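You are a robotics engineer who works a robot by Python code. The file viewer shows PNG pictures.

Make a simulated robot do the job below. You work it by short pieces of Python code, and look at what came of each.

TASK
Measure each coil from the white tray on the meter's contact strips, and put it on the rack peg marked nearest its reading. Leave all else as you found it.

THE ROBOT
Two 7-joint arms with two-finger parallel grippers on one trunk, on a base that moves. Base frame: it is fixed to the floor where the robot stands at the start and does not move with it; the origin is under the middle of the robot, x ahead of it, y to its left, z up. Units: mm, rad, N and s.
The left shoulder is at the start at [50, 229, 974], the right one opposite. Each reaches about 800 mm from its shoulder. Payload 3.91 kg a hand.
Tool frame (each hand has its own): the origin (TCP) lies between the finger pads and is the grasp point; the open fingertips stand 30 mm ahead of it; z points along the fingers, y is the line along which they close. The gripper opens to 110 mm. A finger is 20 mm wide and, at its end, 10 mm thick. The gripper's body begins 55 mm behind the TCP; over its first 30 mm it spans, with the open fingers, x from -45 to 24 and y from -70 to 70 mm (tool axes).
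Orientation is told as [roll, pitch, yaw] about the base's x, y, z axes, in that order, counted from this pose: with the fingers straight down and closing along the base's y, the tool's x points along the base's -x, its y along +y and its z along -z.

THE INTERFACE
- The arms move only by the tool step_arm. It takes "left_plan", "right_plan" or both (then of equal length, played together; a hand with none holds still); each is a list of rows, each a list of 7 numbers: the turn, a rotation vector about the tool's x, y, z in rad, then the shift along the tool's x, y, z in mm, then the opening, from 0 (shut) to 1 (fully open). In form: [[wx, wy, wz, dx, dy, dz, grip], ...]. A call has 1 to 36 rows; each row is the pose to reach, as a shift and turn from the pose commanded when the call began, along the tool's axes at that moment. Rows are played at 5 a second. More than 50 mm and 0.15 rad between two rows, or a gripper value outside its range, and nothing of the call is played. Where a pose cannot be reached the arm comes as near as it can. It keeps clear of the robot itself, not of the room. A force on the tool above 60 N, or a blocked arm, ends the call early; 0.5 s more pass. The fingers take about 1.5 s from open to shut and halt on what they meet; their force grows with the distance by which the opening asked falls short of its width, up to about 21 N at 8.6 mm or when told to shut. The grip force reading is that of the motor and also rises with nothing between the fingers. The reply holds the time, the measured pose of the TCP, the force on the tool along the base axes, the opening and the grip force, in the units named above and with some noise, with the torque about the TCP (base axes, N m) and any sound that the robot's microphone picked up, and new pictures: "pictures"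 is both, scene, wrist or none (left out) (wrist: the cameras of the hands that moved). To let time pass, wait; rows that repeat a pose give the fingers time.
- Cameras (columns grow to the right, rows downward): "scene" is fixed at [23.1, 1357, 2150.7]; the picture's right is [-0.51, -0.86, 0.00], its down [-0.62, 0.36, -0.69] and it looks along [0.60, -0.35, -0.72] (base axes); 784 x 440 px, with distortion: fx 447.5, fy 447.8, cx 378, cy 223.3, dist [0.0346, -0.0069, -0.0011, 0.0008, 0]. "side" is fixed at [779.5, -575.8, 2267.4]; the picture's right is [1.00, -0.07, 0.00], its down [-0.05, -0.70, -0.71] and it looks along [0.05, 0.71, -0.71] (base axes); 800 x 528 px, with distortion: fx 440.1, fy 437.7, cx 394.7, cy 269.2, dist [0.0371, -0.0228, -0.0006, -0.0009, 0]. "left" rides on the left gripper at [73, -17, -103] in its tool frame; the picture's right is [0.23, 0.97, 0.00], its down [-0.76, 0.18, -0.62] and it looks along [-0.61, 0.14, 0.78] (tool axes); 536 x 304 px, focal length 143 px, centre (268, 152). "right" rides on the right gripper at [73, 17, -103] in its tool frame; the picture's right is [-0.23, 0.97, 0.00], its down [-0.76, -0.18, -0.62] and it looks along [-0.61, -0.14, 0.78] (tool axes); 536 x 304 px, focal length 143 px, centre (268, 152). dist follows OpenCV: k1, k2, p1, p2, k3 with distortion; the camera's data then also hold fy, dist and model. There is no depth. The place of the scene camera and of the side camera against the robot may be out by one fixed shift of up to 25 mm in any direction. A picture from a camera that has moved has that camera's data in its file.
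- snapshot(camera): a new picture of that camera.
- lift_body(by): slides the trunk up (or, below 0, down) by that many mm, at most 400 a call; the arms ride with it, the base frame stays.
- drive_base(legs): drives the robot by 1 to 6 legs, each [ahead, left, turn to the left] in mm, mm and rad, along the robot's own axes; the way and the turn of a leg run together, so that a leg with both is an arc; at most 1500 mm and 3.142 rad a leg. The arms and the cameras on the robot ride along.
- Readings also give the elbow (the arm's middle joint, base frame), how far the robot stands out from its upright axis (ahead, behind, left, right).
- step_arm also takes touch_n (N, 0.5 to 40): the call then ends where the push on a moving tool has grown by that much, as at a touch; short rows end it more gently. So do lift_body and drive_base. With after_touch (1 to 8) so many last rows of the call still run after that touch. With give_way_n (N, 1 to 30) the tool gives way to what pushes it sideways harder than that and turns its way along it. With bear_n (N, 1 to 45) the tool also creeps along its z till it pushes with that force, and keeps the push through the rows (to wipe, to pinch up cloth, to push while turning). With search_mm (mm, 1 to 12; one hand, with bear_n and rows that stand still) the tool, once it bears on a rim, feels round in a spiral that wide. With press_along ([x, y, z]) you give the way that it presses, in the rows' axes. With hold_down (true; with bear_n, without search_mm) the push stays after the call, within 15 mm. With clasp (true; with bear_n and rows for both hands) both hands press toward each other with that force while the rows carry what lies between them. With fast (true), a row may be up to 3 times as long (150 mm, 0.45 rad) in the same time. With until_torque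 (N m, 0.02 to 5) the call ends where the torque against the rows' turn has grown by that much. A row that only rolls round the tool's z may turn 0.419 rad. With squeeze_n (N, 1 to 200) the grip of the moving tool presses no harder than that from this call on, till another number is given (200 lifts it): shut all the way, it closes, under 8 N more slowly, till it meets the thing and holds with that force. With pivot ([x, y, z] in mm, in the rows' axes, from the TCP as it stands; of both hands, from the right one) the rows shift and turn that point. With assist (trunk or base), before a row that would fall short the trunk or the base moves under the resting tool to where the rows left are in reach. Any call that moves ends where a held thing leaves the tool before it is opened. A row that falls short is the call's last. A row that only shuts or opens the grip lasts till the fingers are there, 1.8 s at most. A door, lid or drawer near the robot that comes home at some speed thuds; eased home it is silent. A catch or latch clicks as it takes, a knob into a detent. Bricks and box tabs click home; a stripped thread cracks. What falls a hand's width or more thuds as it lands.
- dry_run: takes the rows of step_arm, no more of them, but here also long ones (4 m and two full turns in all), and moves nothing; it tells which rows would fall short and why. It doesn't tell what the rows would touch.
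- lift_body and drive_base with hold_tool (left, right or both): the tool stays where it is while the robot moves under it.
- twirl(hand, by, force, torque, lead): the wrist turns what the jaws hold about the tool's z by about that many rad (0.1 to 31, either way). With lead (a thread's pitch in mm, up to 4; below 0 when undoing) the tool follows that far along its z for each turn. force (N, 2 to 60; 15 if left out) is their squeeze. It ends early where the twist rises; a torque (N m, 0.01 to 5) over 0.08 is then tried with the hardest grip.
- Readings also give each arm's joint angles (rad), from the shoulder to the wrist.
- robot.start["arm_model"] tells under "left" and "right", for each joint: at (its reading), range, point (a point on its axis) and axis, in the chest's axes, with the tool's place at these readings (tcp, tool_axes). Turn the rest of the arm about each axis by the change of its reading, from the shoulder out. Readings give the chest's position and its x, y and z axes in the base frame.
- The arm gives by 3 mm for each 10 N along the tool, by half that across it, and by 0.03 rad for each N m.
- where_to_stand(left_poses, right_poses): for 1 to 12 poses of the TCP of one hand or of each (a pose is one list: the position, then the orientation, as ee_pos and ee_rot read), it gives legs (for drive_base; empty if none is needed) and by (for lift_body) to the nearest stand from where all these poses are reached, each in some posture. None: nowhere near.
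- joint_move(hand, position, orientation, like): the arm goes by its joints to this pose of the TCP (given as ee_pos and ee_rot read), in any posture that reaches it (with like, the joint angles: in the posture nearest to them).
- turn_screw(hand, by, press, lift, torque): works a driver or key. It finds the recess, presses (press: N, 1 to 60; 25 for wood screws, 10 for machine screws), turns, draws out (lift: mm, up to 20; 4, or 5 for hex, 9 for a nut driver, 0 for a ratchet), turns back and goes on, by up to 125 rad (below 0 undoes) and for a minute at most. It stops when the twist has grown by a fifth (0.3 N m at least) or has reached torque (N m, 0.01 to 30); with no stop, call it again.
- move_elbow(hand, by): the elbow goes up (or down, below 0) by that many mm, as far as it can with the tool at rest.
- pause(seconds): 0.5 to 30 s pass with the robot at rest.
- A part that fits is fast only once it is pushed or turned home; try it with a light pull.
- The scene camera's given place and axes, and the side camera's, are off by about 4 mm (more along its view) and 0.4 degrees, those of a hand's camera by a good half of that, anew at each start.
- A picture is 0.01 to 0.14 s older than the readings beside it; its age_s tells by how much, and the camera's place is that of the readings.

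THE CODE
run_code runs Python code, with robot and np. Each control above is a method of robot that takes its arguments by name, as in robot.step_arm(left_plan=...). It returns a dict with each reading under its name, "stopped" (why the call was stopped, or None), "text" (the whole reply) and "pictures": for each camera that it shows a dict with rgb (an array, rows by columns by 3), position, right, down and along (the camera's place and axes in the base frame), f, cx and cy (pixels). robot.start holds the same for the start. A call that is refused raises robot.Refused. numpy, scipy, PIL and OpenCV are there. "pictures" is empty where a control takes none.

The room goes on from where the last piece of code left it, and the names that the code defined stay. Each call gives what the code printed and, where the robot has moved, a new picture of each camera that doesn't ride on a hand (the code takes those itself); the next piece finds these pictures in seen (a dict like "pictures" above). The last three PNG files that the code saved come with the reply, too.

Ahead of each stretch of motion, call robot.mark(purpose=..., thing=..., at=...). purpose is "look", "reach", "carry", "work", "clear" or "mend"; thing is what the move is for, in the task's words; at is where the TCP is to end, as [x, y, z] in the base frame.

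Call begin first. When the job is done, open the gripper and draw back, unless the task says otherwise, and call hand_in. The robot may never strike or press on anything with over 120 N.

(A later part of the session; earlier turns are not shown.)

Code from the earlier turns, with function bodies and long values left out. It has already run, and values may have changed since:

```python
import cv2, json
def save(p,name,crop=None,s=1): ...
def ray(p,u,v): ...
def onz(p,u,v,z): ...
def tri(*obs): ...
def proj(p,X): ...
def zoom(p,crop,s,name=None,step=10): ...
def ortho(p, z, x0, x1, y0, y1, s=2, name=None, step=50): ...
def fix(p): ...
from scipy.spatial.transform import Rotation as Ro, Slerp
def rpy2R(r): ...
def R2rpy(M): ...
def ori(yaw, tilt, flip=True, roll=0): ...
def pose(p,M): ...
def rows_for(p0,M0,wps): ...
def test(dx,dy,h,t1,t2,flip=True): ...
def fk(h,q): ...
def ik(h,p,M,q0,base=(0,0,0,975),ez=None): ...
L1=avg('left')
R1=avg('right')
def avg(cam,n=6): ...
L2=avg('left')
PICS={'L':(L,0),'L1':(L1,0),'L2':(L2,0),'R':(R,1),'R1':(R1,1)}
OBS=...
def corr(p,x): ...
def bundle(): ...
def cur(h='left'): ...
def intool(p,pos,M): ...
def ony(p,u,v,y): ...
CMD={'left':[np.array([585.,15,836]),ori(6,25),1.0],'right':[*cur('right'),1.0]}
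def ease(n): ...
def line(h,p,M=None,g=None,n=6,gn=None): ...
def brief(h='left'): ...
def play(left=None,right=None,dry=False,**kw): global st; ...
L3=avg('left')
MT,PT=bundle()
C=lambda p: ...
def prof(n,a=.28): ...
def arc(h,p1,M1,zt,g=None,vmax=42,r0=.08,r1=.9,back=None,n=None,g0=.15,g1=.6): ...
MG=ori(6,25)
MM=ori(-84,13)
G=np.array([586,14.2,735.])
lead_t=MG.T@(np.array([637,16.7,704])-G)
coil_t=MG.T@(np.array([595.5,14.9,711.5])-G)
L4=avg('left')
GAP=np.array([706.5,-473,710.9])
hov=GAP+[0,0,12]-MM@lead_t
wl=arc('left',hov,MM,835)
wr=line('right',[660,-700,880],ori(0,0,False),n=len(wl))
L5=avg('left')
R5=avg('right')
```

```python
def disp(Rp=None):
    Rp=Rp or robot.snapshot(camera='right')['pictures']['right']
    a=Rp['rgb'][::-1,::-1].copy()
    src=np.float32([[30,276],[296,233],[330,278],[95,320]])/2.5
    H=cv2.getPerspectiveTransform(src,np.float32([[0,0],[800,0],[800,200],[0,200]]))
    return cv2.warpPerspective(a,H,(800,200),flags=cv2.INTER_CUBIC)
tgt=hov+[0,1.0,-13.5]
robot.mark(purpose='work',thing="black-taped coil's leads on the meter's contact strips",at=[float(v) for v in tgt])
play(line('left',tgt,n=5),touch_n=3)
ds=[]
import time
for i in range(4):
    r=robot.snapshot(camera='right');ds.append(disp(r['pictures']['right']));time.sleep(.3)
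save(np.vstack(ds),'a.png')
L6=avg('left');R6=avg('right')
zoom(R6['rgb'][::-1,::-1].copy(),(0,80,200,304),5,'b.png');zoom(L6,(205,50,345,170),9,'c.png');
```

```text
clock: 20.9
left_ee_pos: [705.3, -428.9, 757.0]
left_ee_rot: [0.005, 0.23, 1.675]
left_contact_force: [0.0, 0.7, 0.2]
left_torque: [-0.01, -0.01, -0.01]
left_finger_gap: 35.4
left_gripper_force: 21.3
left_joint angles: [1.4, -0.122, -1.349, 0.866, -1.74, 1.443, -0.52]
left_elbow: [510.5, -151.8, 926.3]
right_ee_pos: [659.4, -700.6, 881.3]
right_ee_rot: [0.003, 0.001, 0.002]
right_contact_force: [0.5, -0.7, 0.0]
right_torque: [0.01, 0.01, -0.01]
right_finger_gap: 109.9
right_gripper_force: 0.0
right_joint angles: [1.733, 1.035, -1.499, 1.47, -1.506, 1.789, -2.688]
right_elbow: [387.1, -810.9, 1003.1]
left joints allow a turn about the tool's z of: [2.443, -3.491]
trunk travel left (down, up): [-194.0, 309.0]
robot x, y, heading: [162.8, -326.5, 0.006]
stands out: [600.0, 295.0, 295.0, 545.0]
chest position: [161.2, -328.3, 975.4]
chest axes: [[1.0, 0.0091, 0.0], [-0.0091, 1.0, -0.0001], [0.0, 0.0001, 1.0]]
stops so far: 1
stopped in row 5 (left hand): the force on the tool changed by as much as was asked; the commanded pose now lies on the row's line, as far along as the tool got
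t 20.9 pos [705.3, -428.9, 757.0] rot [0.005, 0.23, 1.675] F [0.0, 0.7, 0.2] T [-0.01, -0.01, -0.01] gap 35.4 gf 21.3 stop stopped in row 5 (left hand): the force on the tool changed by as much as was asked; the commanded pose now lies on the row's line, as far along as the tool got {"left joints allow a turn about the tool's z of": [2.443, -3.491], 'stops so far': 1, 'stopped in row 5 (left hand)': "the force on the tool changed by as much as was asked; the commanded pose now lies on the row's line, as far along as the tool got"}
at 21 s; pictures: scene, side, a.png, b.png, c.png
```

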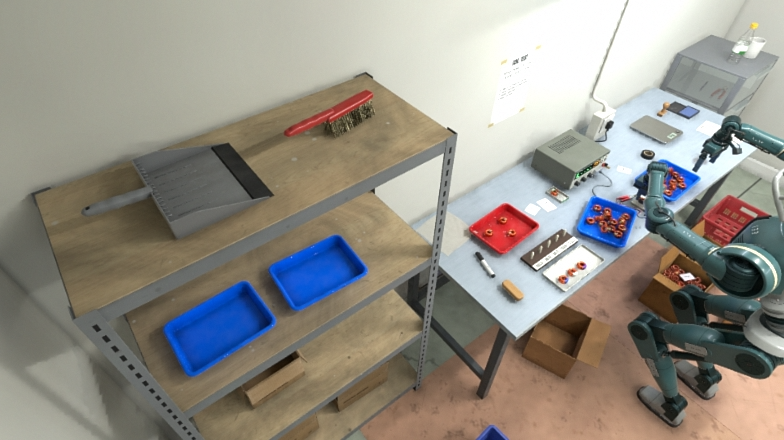

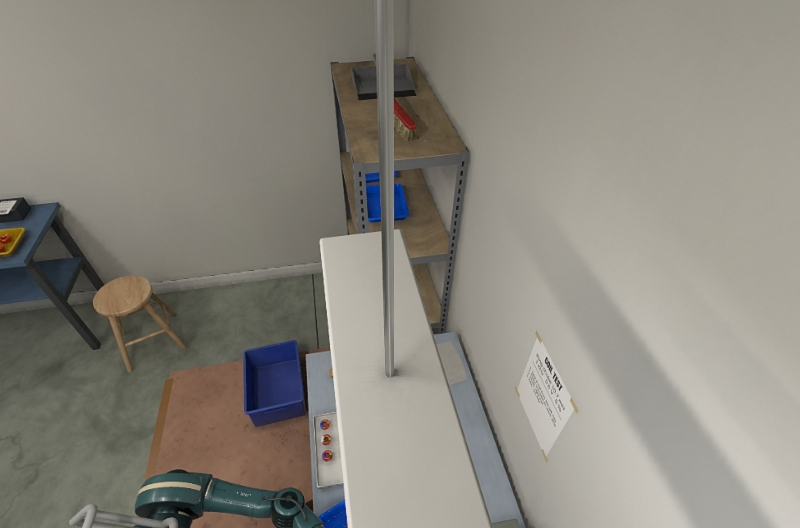

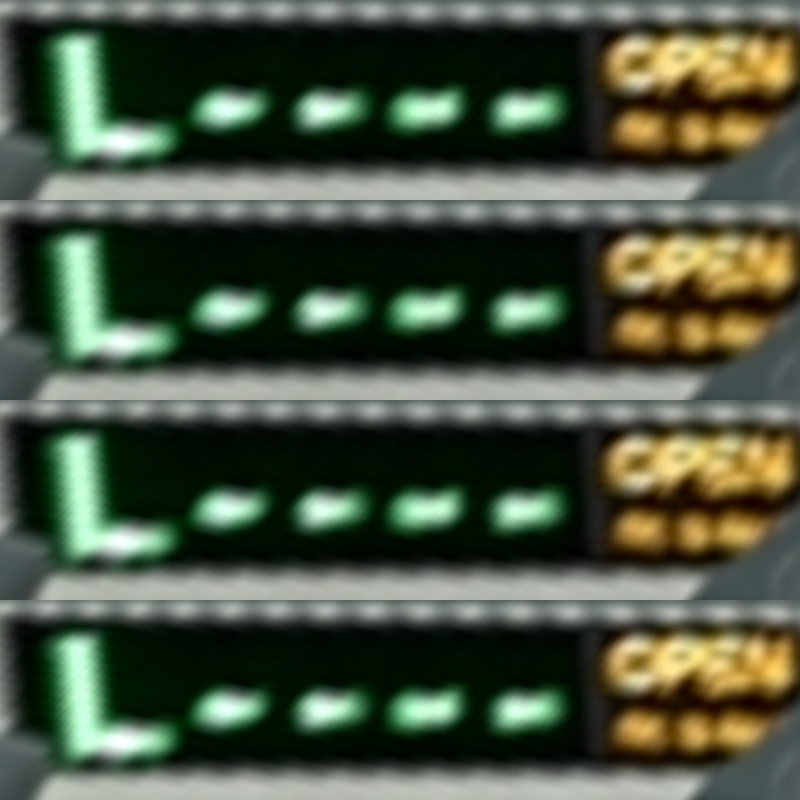

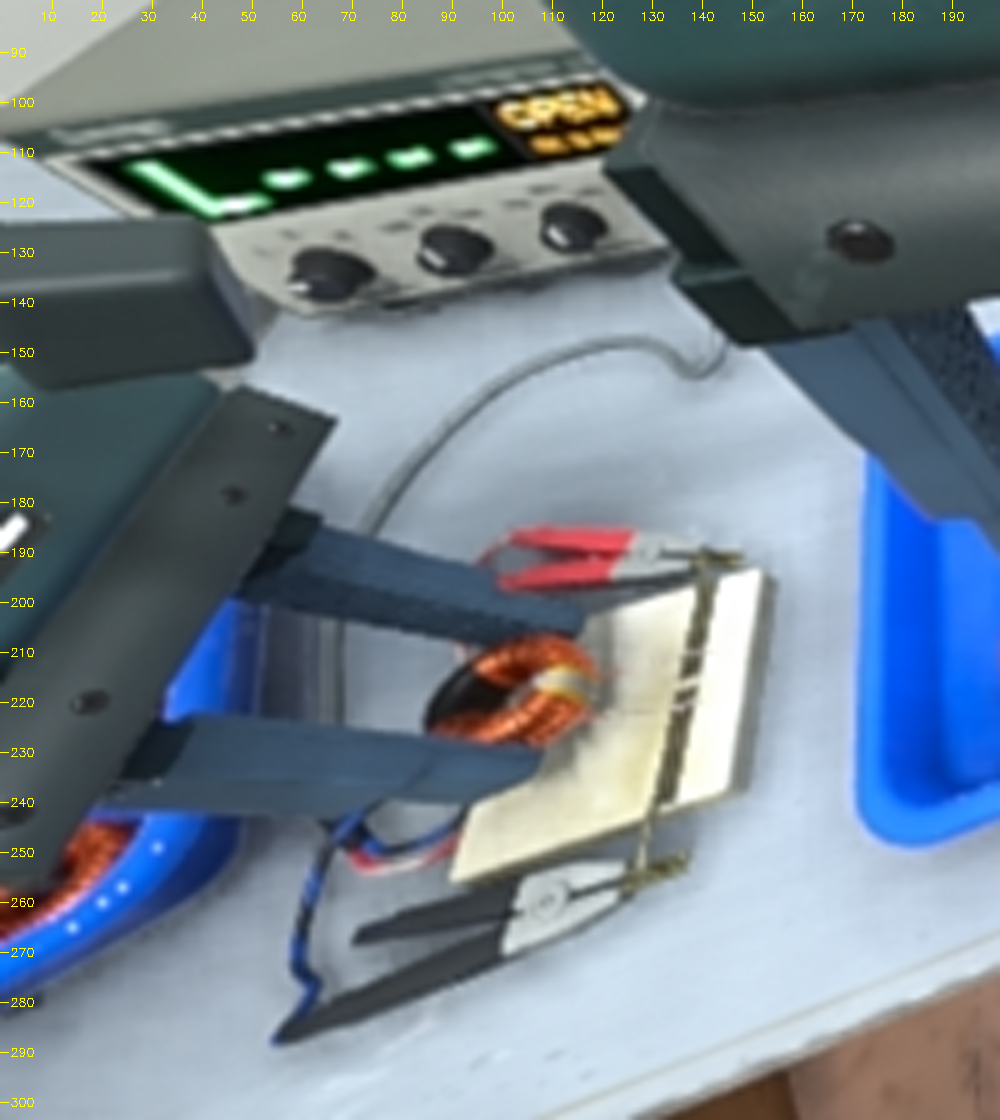

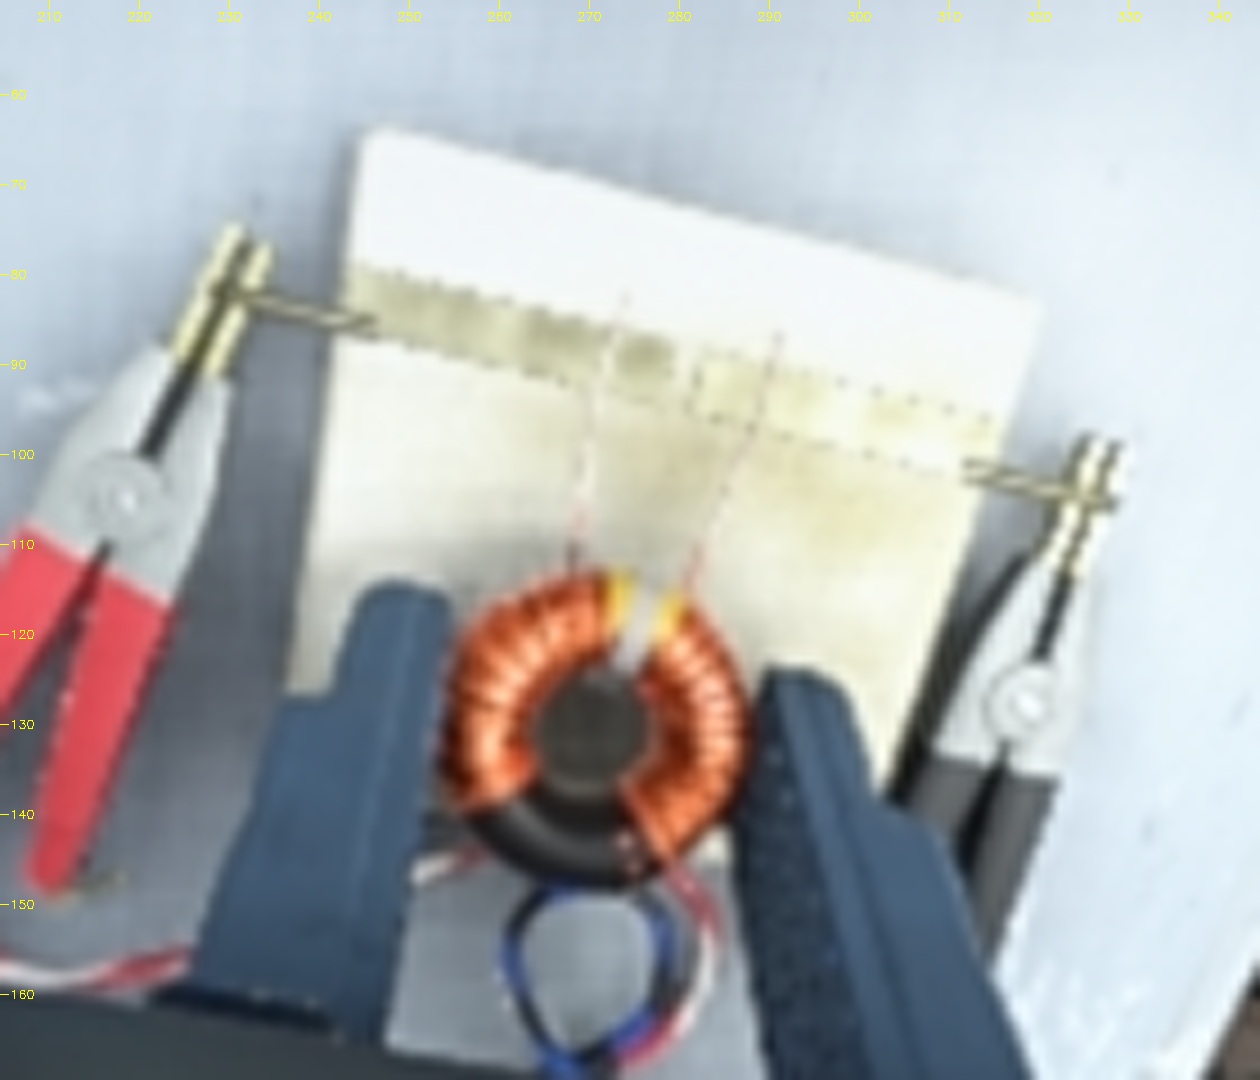

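```python
save(np.hstack([zoom(L5,(245,75,300,152),12),zoom(L6,(245,75,300,152),12)]),'a.png')
rot=lambda p:p['rgb'][::-1,::-1].copy()
save(np.hstack([zoom(rot(R5),(78,190,158,260),9),zoom(rot(R6),(78,190,158,260),9)]),'b.png')
def hp(p):
    a=p['rgb'].astype(np.float32);return np.clip(128+4*(a-cv2.GaussianBlur(a,(0,0),2)),0,255).astype(np.uint8)
save(np.hstack([zoom(hp(R5)[::-1,::-1].copy(),(105,195,150,240),16),zoom(hp(R6)[::-1,::-1].copy(),(105,195,150,240),16)]),'c.png')
CR=lambda p:corr(p,MT[1])
print(tri((C(L6),280.7,91),(CR(R6),535-137.3,303-215.6)))
print(tri((C(L6),245,63.2),(CR(R6),535-152,303-193)),tri((C(L6),320.7,83.5),(CR(R6),535-145.3,303-237)))
print(tri((C(L6),270.8,130.5),(CR(R6),535-102,303-219.5)),tri((C(L5),270.8,130.5),(CR(R5),535-98.7,303-218)))
```

```text
(array([ 706.4, -472.6,  715.3]), [1.5, 1.5])
(array([ 747.7, -484.5,  711.2]), [1.4, 1.4]) (array([ 668.6, -492.9,  711.2]), [1.6, 1.6])
(array([ 704.8, -434.6,  735. ]), [0.6, 0.6]) (array([ 705.2, -434.7,  741.5]), [1.3, 1.3])
at 21 s; pictures: a.png, b.png, c.png
```

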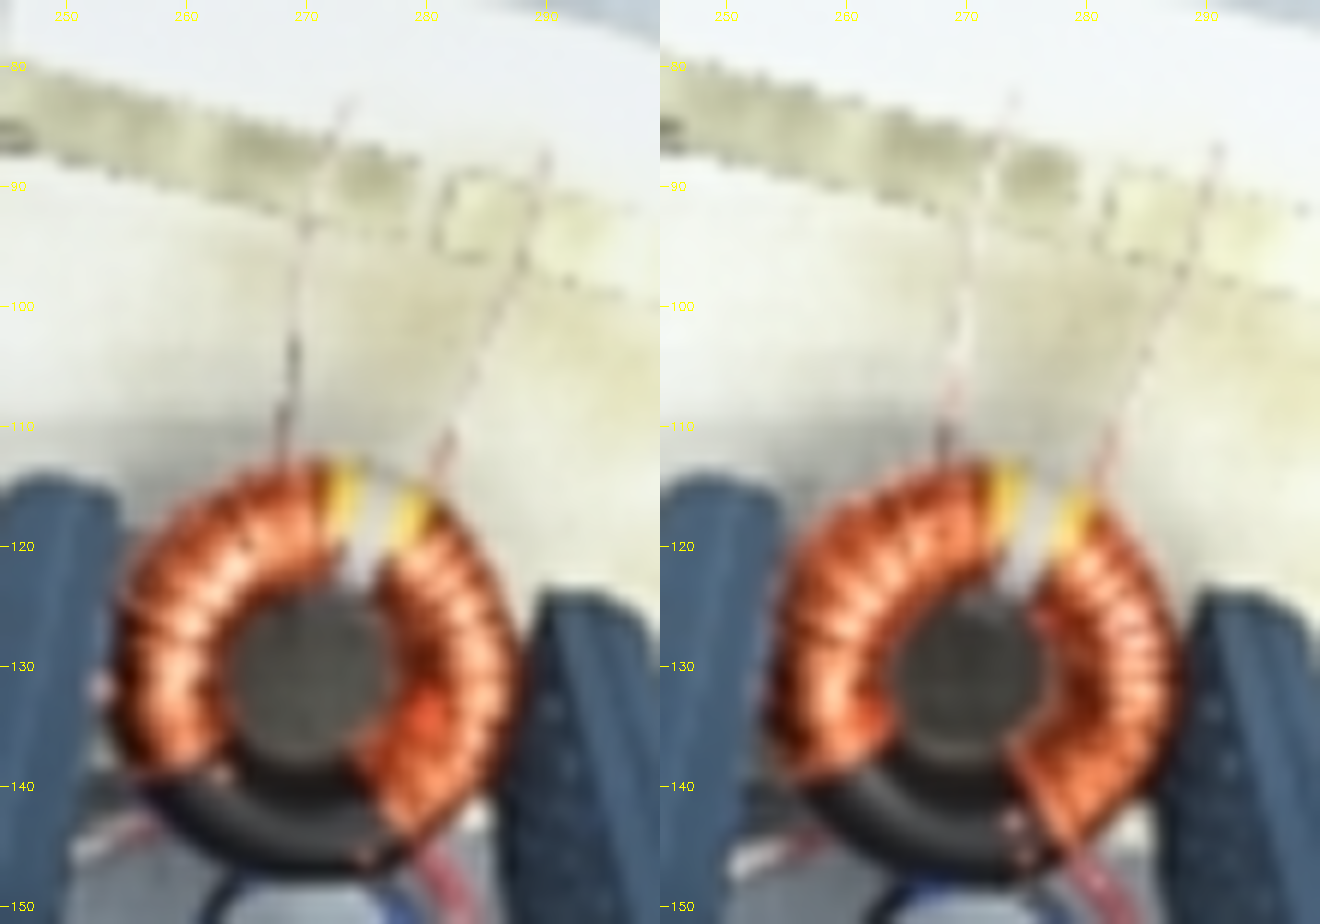

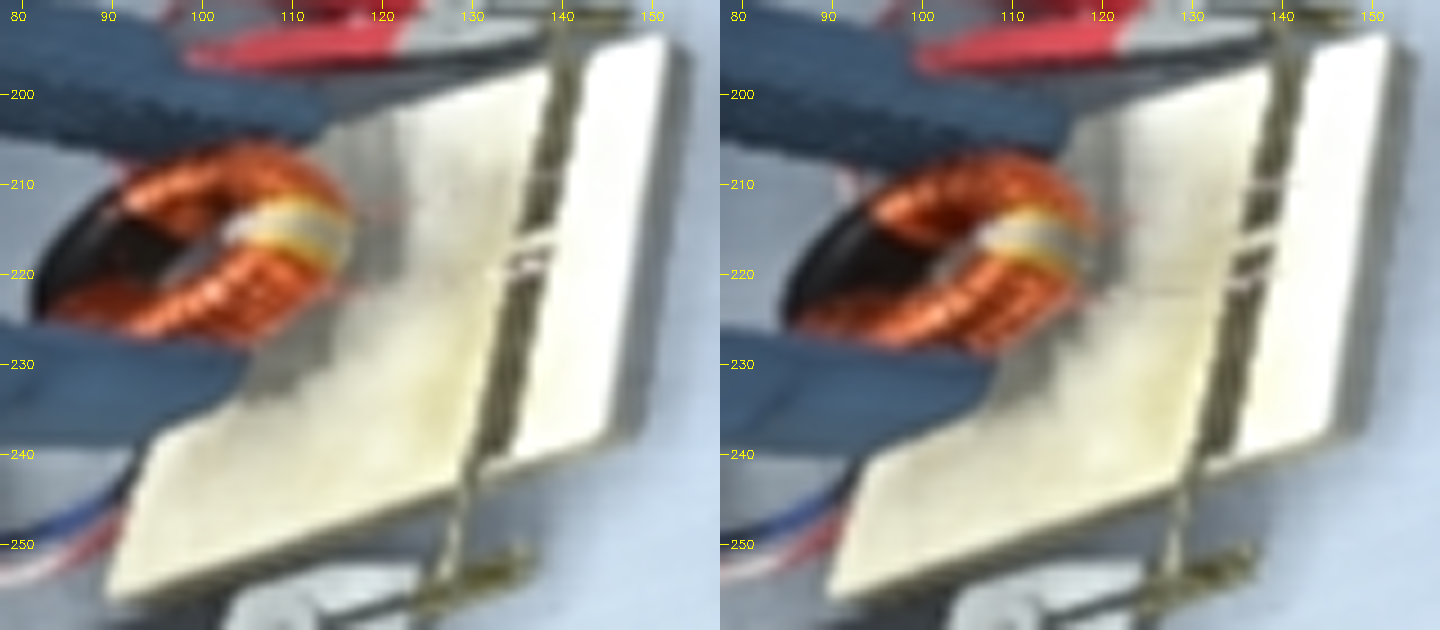

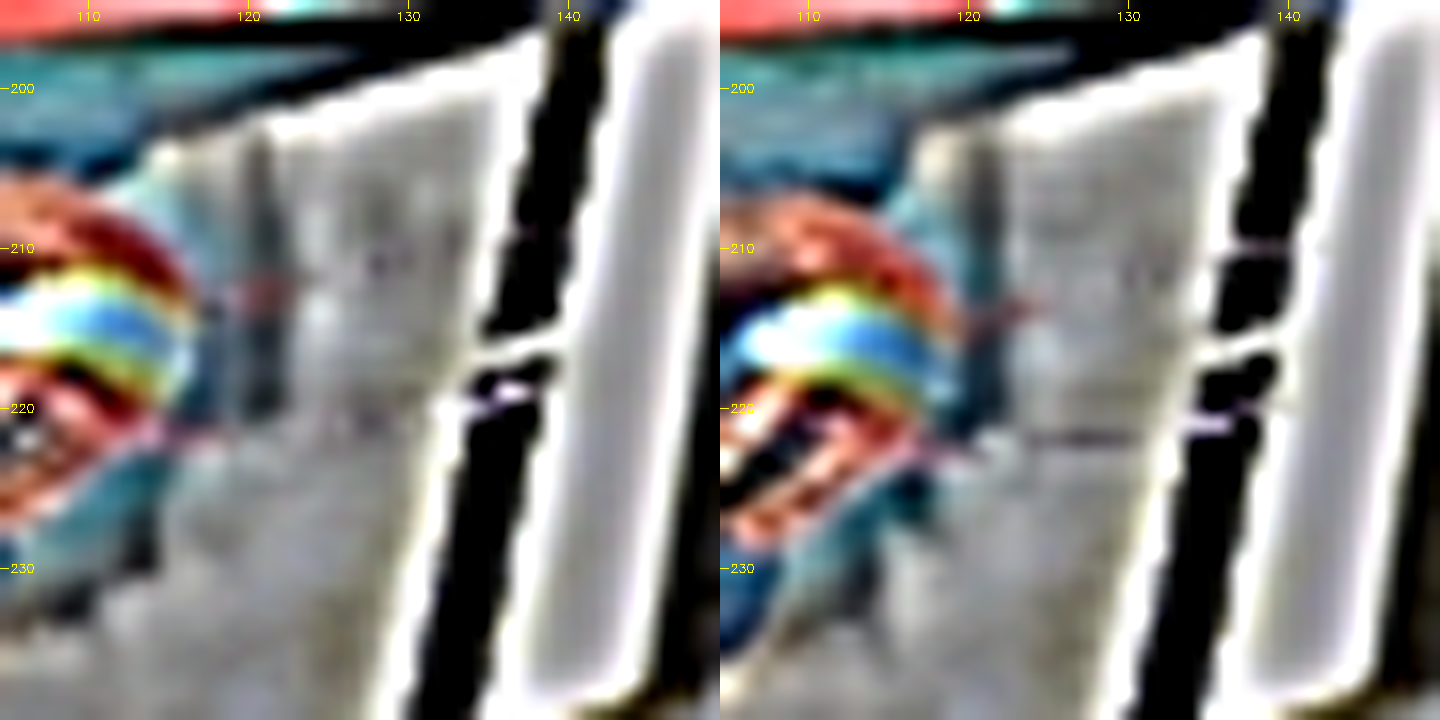

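```python
tgt=CMD['left'][0]+[0,0,-3.8]
robot.mark(purpose='work',thing="black-taped coil's leads on the meter's contact strips",at=[float(v) for v in tgt])
play(line('left',tgt,n=3))
ds=[disp()]
st=robot.pause(seconds=1.0);brief();ds.append(disp())
save(np.vstack(ds),'a.png')
L7=avg('left');R7=avg('right')
zoom(rot(R7),(0,80,200,304),5,'b.png');save(np.hstack([zoom(L6,(245,75,300,152),12),zoom(L7,(245,75,300,152),12)]),'c.png')
```

```text
t 21.8 pos [704.5, -429.2, 754.9] rot [0.001, 0.234, 1.675] F [0.4, 0.1, 2.1] T [-0.1, -0.02, 0.05] gap 35.4 gf 21.3 stop None {"left joints allow a turn about the tool's z of": [2.443, -3.491], 'stops so far': 1}
t 22.8 pos [704.5, -429.1, 754.5] rot [0.001, 0.234, 1.675] F [0.3, -0.4, 2.4] T [-0.11, -0.04, 0.03] gap 35.4 gf 20.9 stop None {'left_mean force': [0.18, 0.71, 2.27], 'right_mean force': [0.05, -0.25, 0.06], 'stops so far': 1}
at 23 s; pictures: scene, side, a.png, b.png, c.png
```

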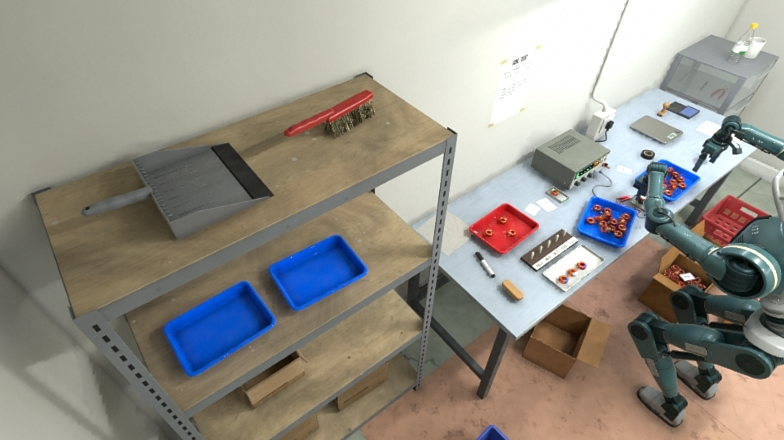

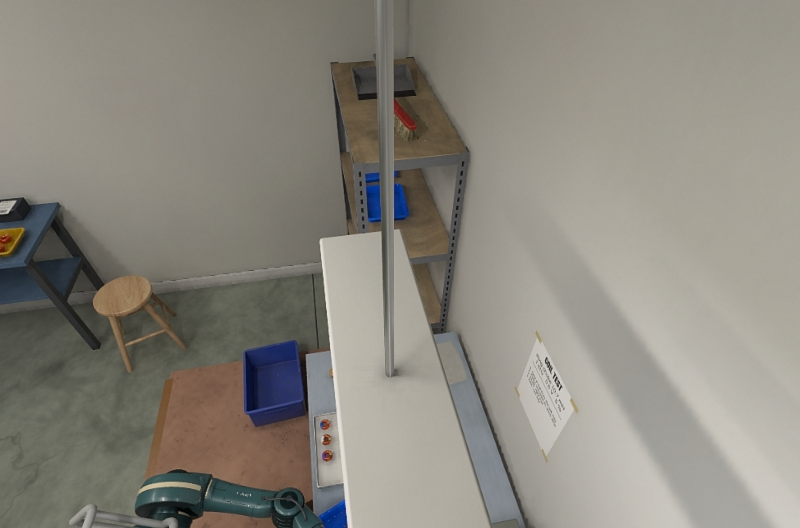

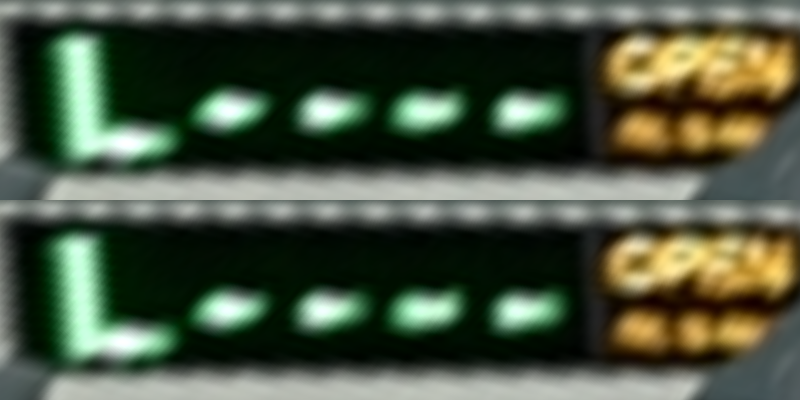

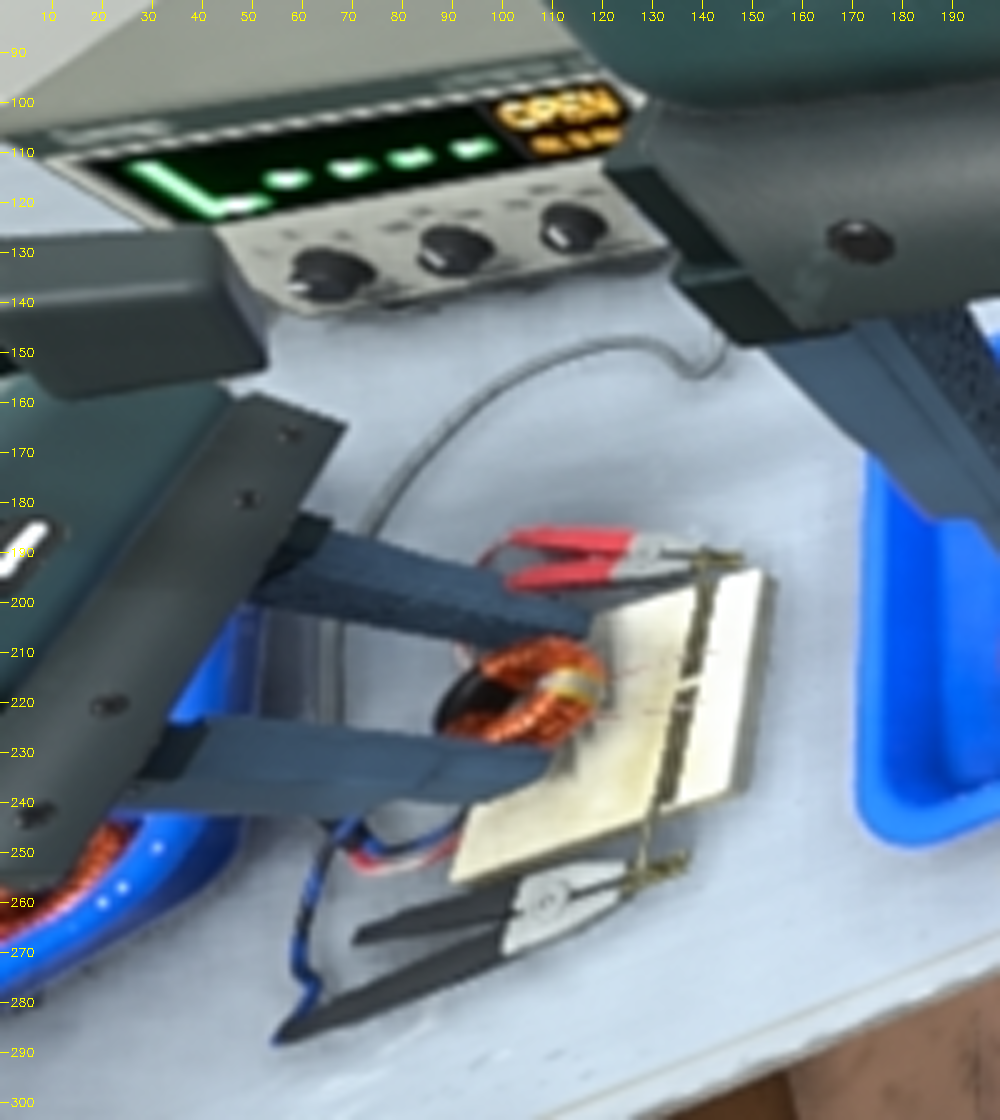

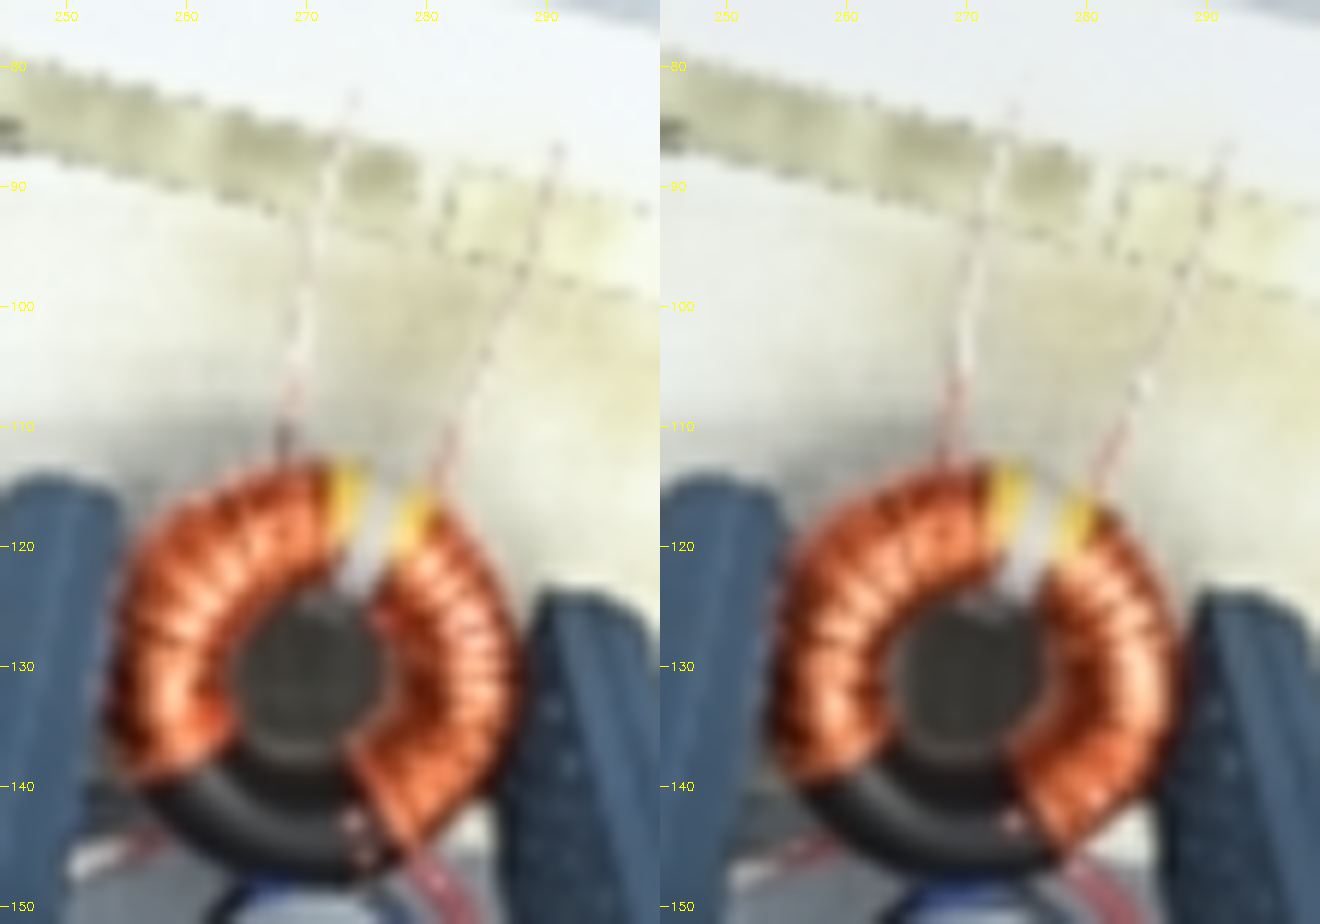

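```python
for uv in [(274,82.7),(291.7,86.8),(281.8,91.5),(273,86.3),(271,92.8)]: print(onz(C(L7),*uv,711.5).round(1))
p0=CMD['left'][0];d=np.array([-0.7,7.0,0])
tgt=p0+d+[0,0,0.5]
robot.mark(purpose='work',thing="black-taped coil's lead tips on the meter's contact strips",at=[float(v) for v in tgt])
play([(p0+d*a+[0,0,z],MM,0.) for a,z in [(.1,3),(.5,5),(.95,4),(1,1.8),(1,.5)]])
ds=[disp()]
st=robot.pause(seconds=1.0);brief();ds.append(disp())
save(np.vstack(ds),'a.png')
L8=avg('left');R8=avg('right')
zoom(rot(R8),(0,80,200,304),5,'b.png');save(np.hstack([zoom(L7,(245,75,300,152),12),zoom(L8,(245,75,300,152),12)]),'c.png')
```

```text
[ 713.3 -475.7  711.5]
[ 694.7 -478.   711.5]
[ 702.8 -470.6  711.5]
[ 713.2 -472.2  711.5]
[ 713.1 -465.8  711.5]
t 24.2 pos [705.2, -420.9, 754.1] rot [-0.004, 0.231, 1.674] F [-0.4, -0.9, 2.2] T [-0.1, 0.01, -0.01] gap 35.4 gf 20.7 stop None {"left joints allow a turn about the tool's z of": [2.443, -3.491], 'stops so far': 1}
t 25.2 pos [705.3, -420.7, 753.8] rot [-0.004, 0.23, 1.676] F [-0.7, 0.4, 1.0] T [-0.07, -0.06, 0.02] gap 35.4 gf 20.9 stop None {'left_mean force': [-0.2, -0.72, 1.03], 'right_mean force': [0.04, -0.18, -0.01], 'stops so far': 1}
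at 25 s; pictures: scene, side, a.png, b.png, c.png
```

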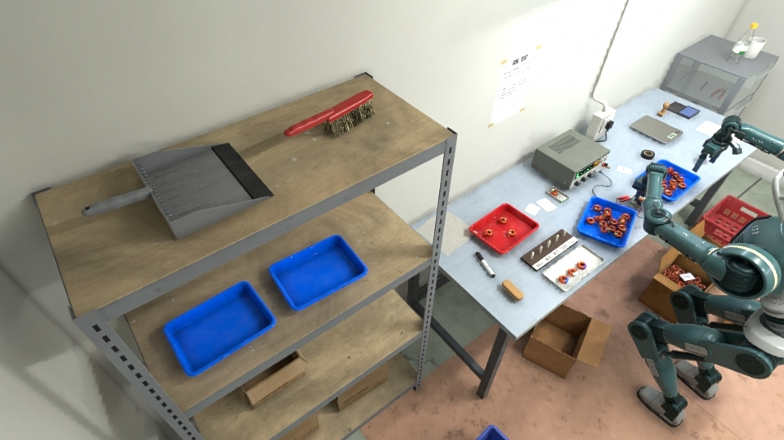

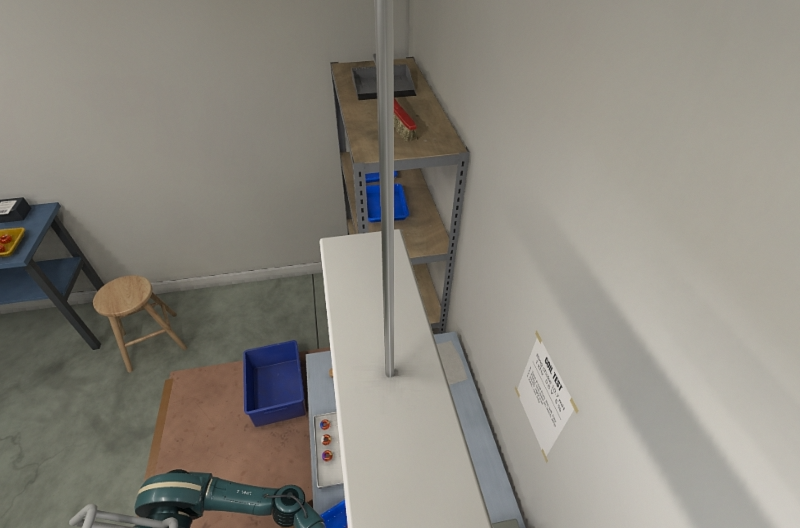

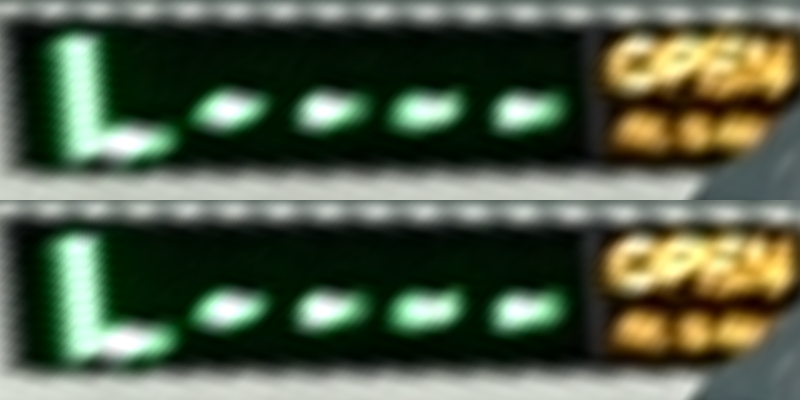

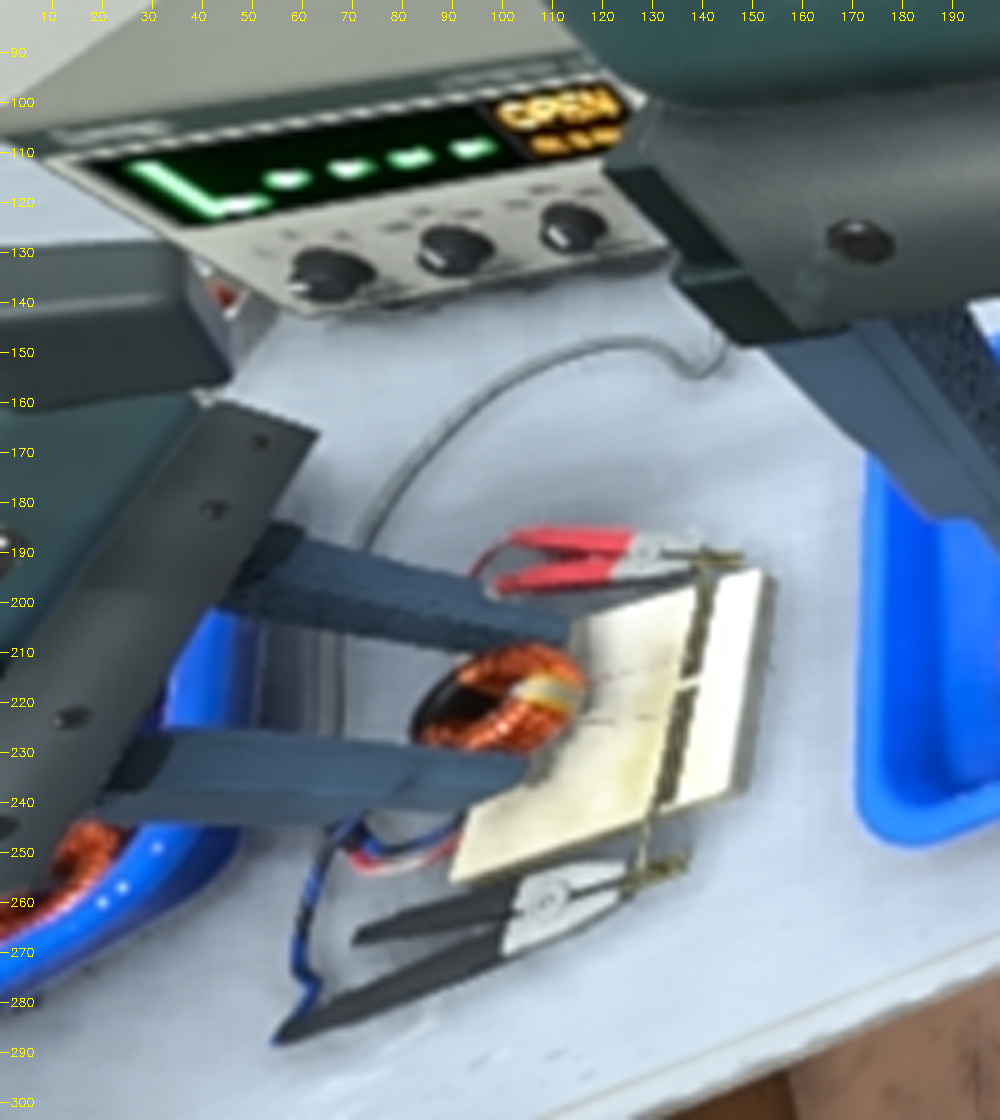

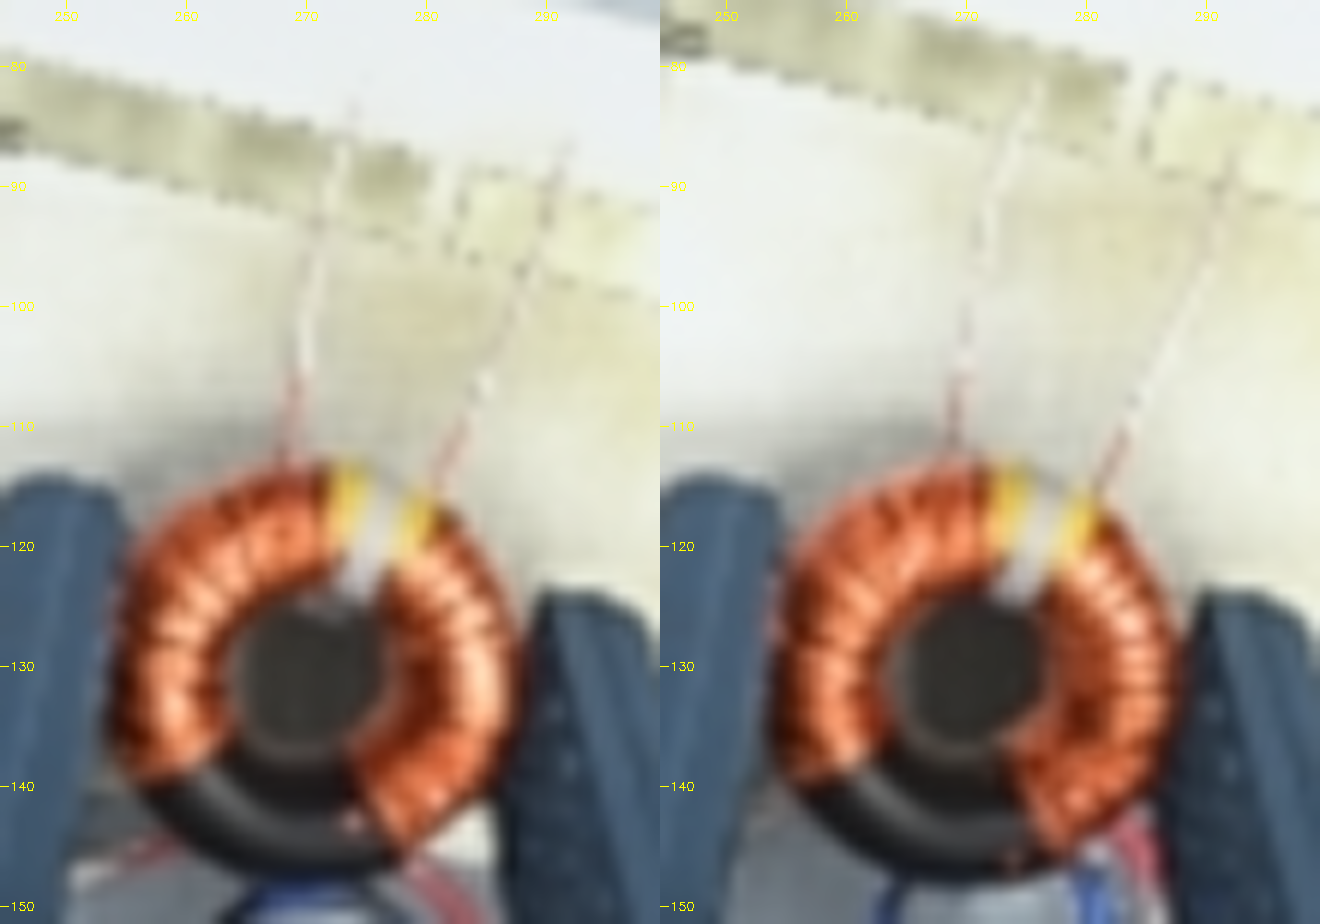

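```python
L8=avg('left',16);R8=avg('right',16)
def hpp(p):
    q=dict(p);q['rgb']=hp(p);return q
ims=[]
for Lp,Rp,z in [(L5,R5,720),(L6,R6,715),(L7,R7,713),(L8,R8,713)]:
    ims.append(np.vstack([ortho(hpp(C(Lp)),z,680,730,-485,-440,8,None,10),ortho(hpp(CR(Rp)),z,680,730,-485,-440,8,None,10)]))
save(np.hstack(ims),'a.png')
ims=[ortho(hpp(C(p)),703,590,655,-5,225,6,None,10) for p in (L1,L2,L3)]
save(np.vstack(ims),'b.png')
zoom(rot(R8),(100,195,150,240),22,'c.png');
```

```text
at 25 s; pictures: a.png, b.png, c.png
```

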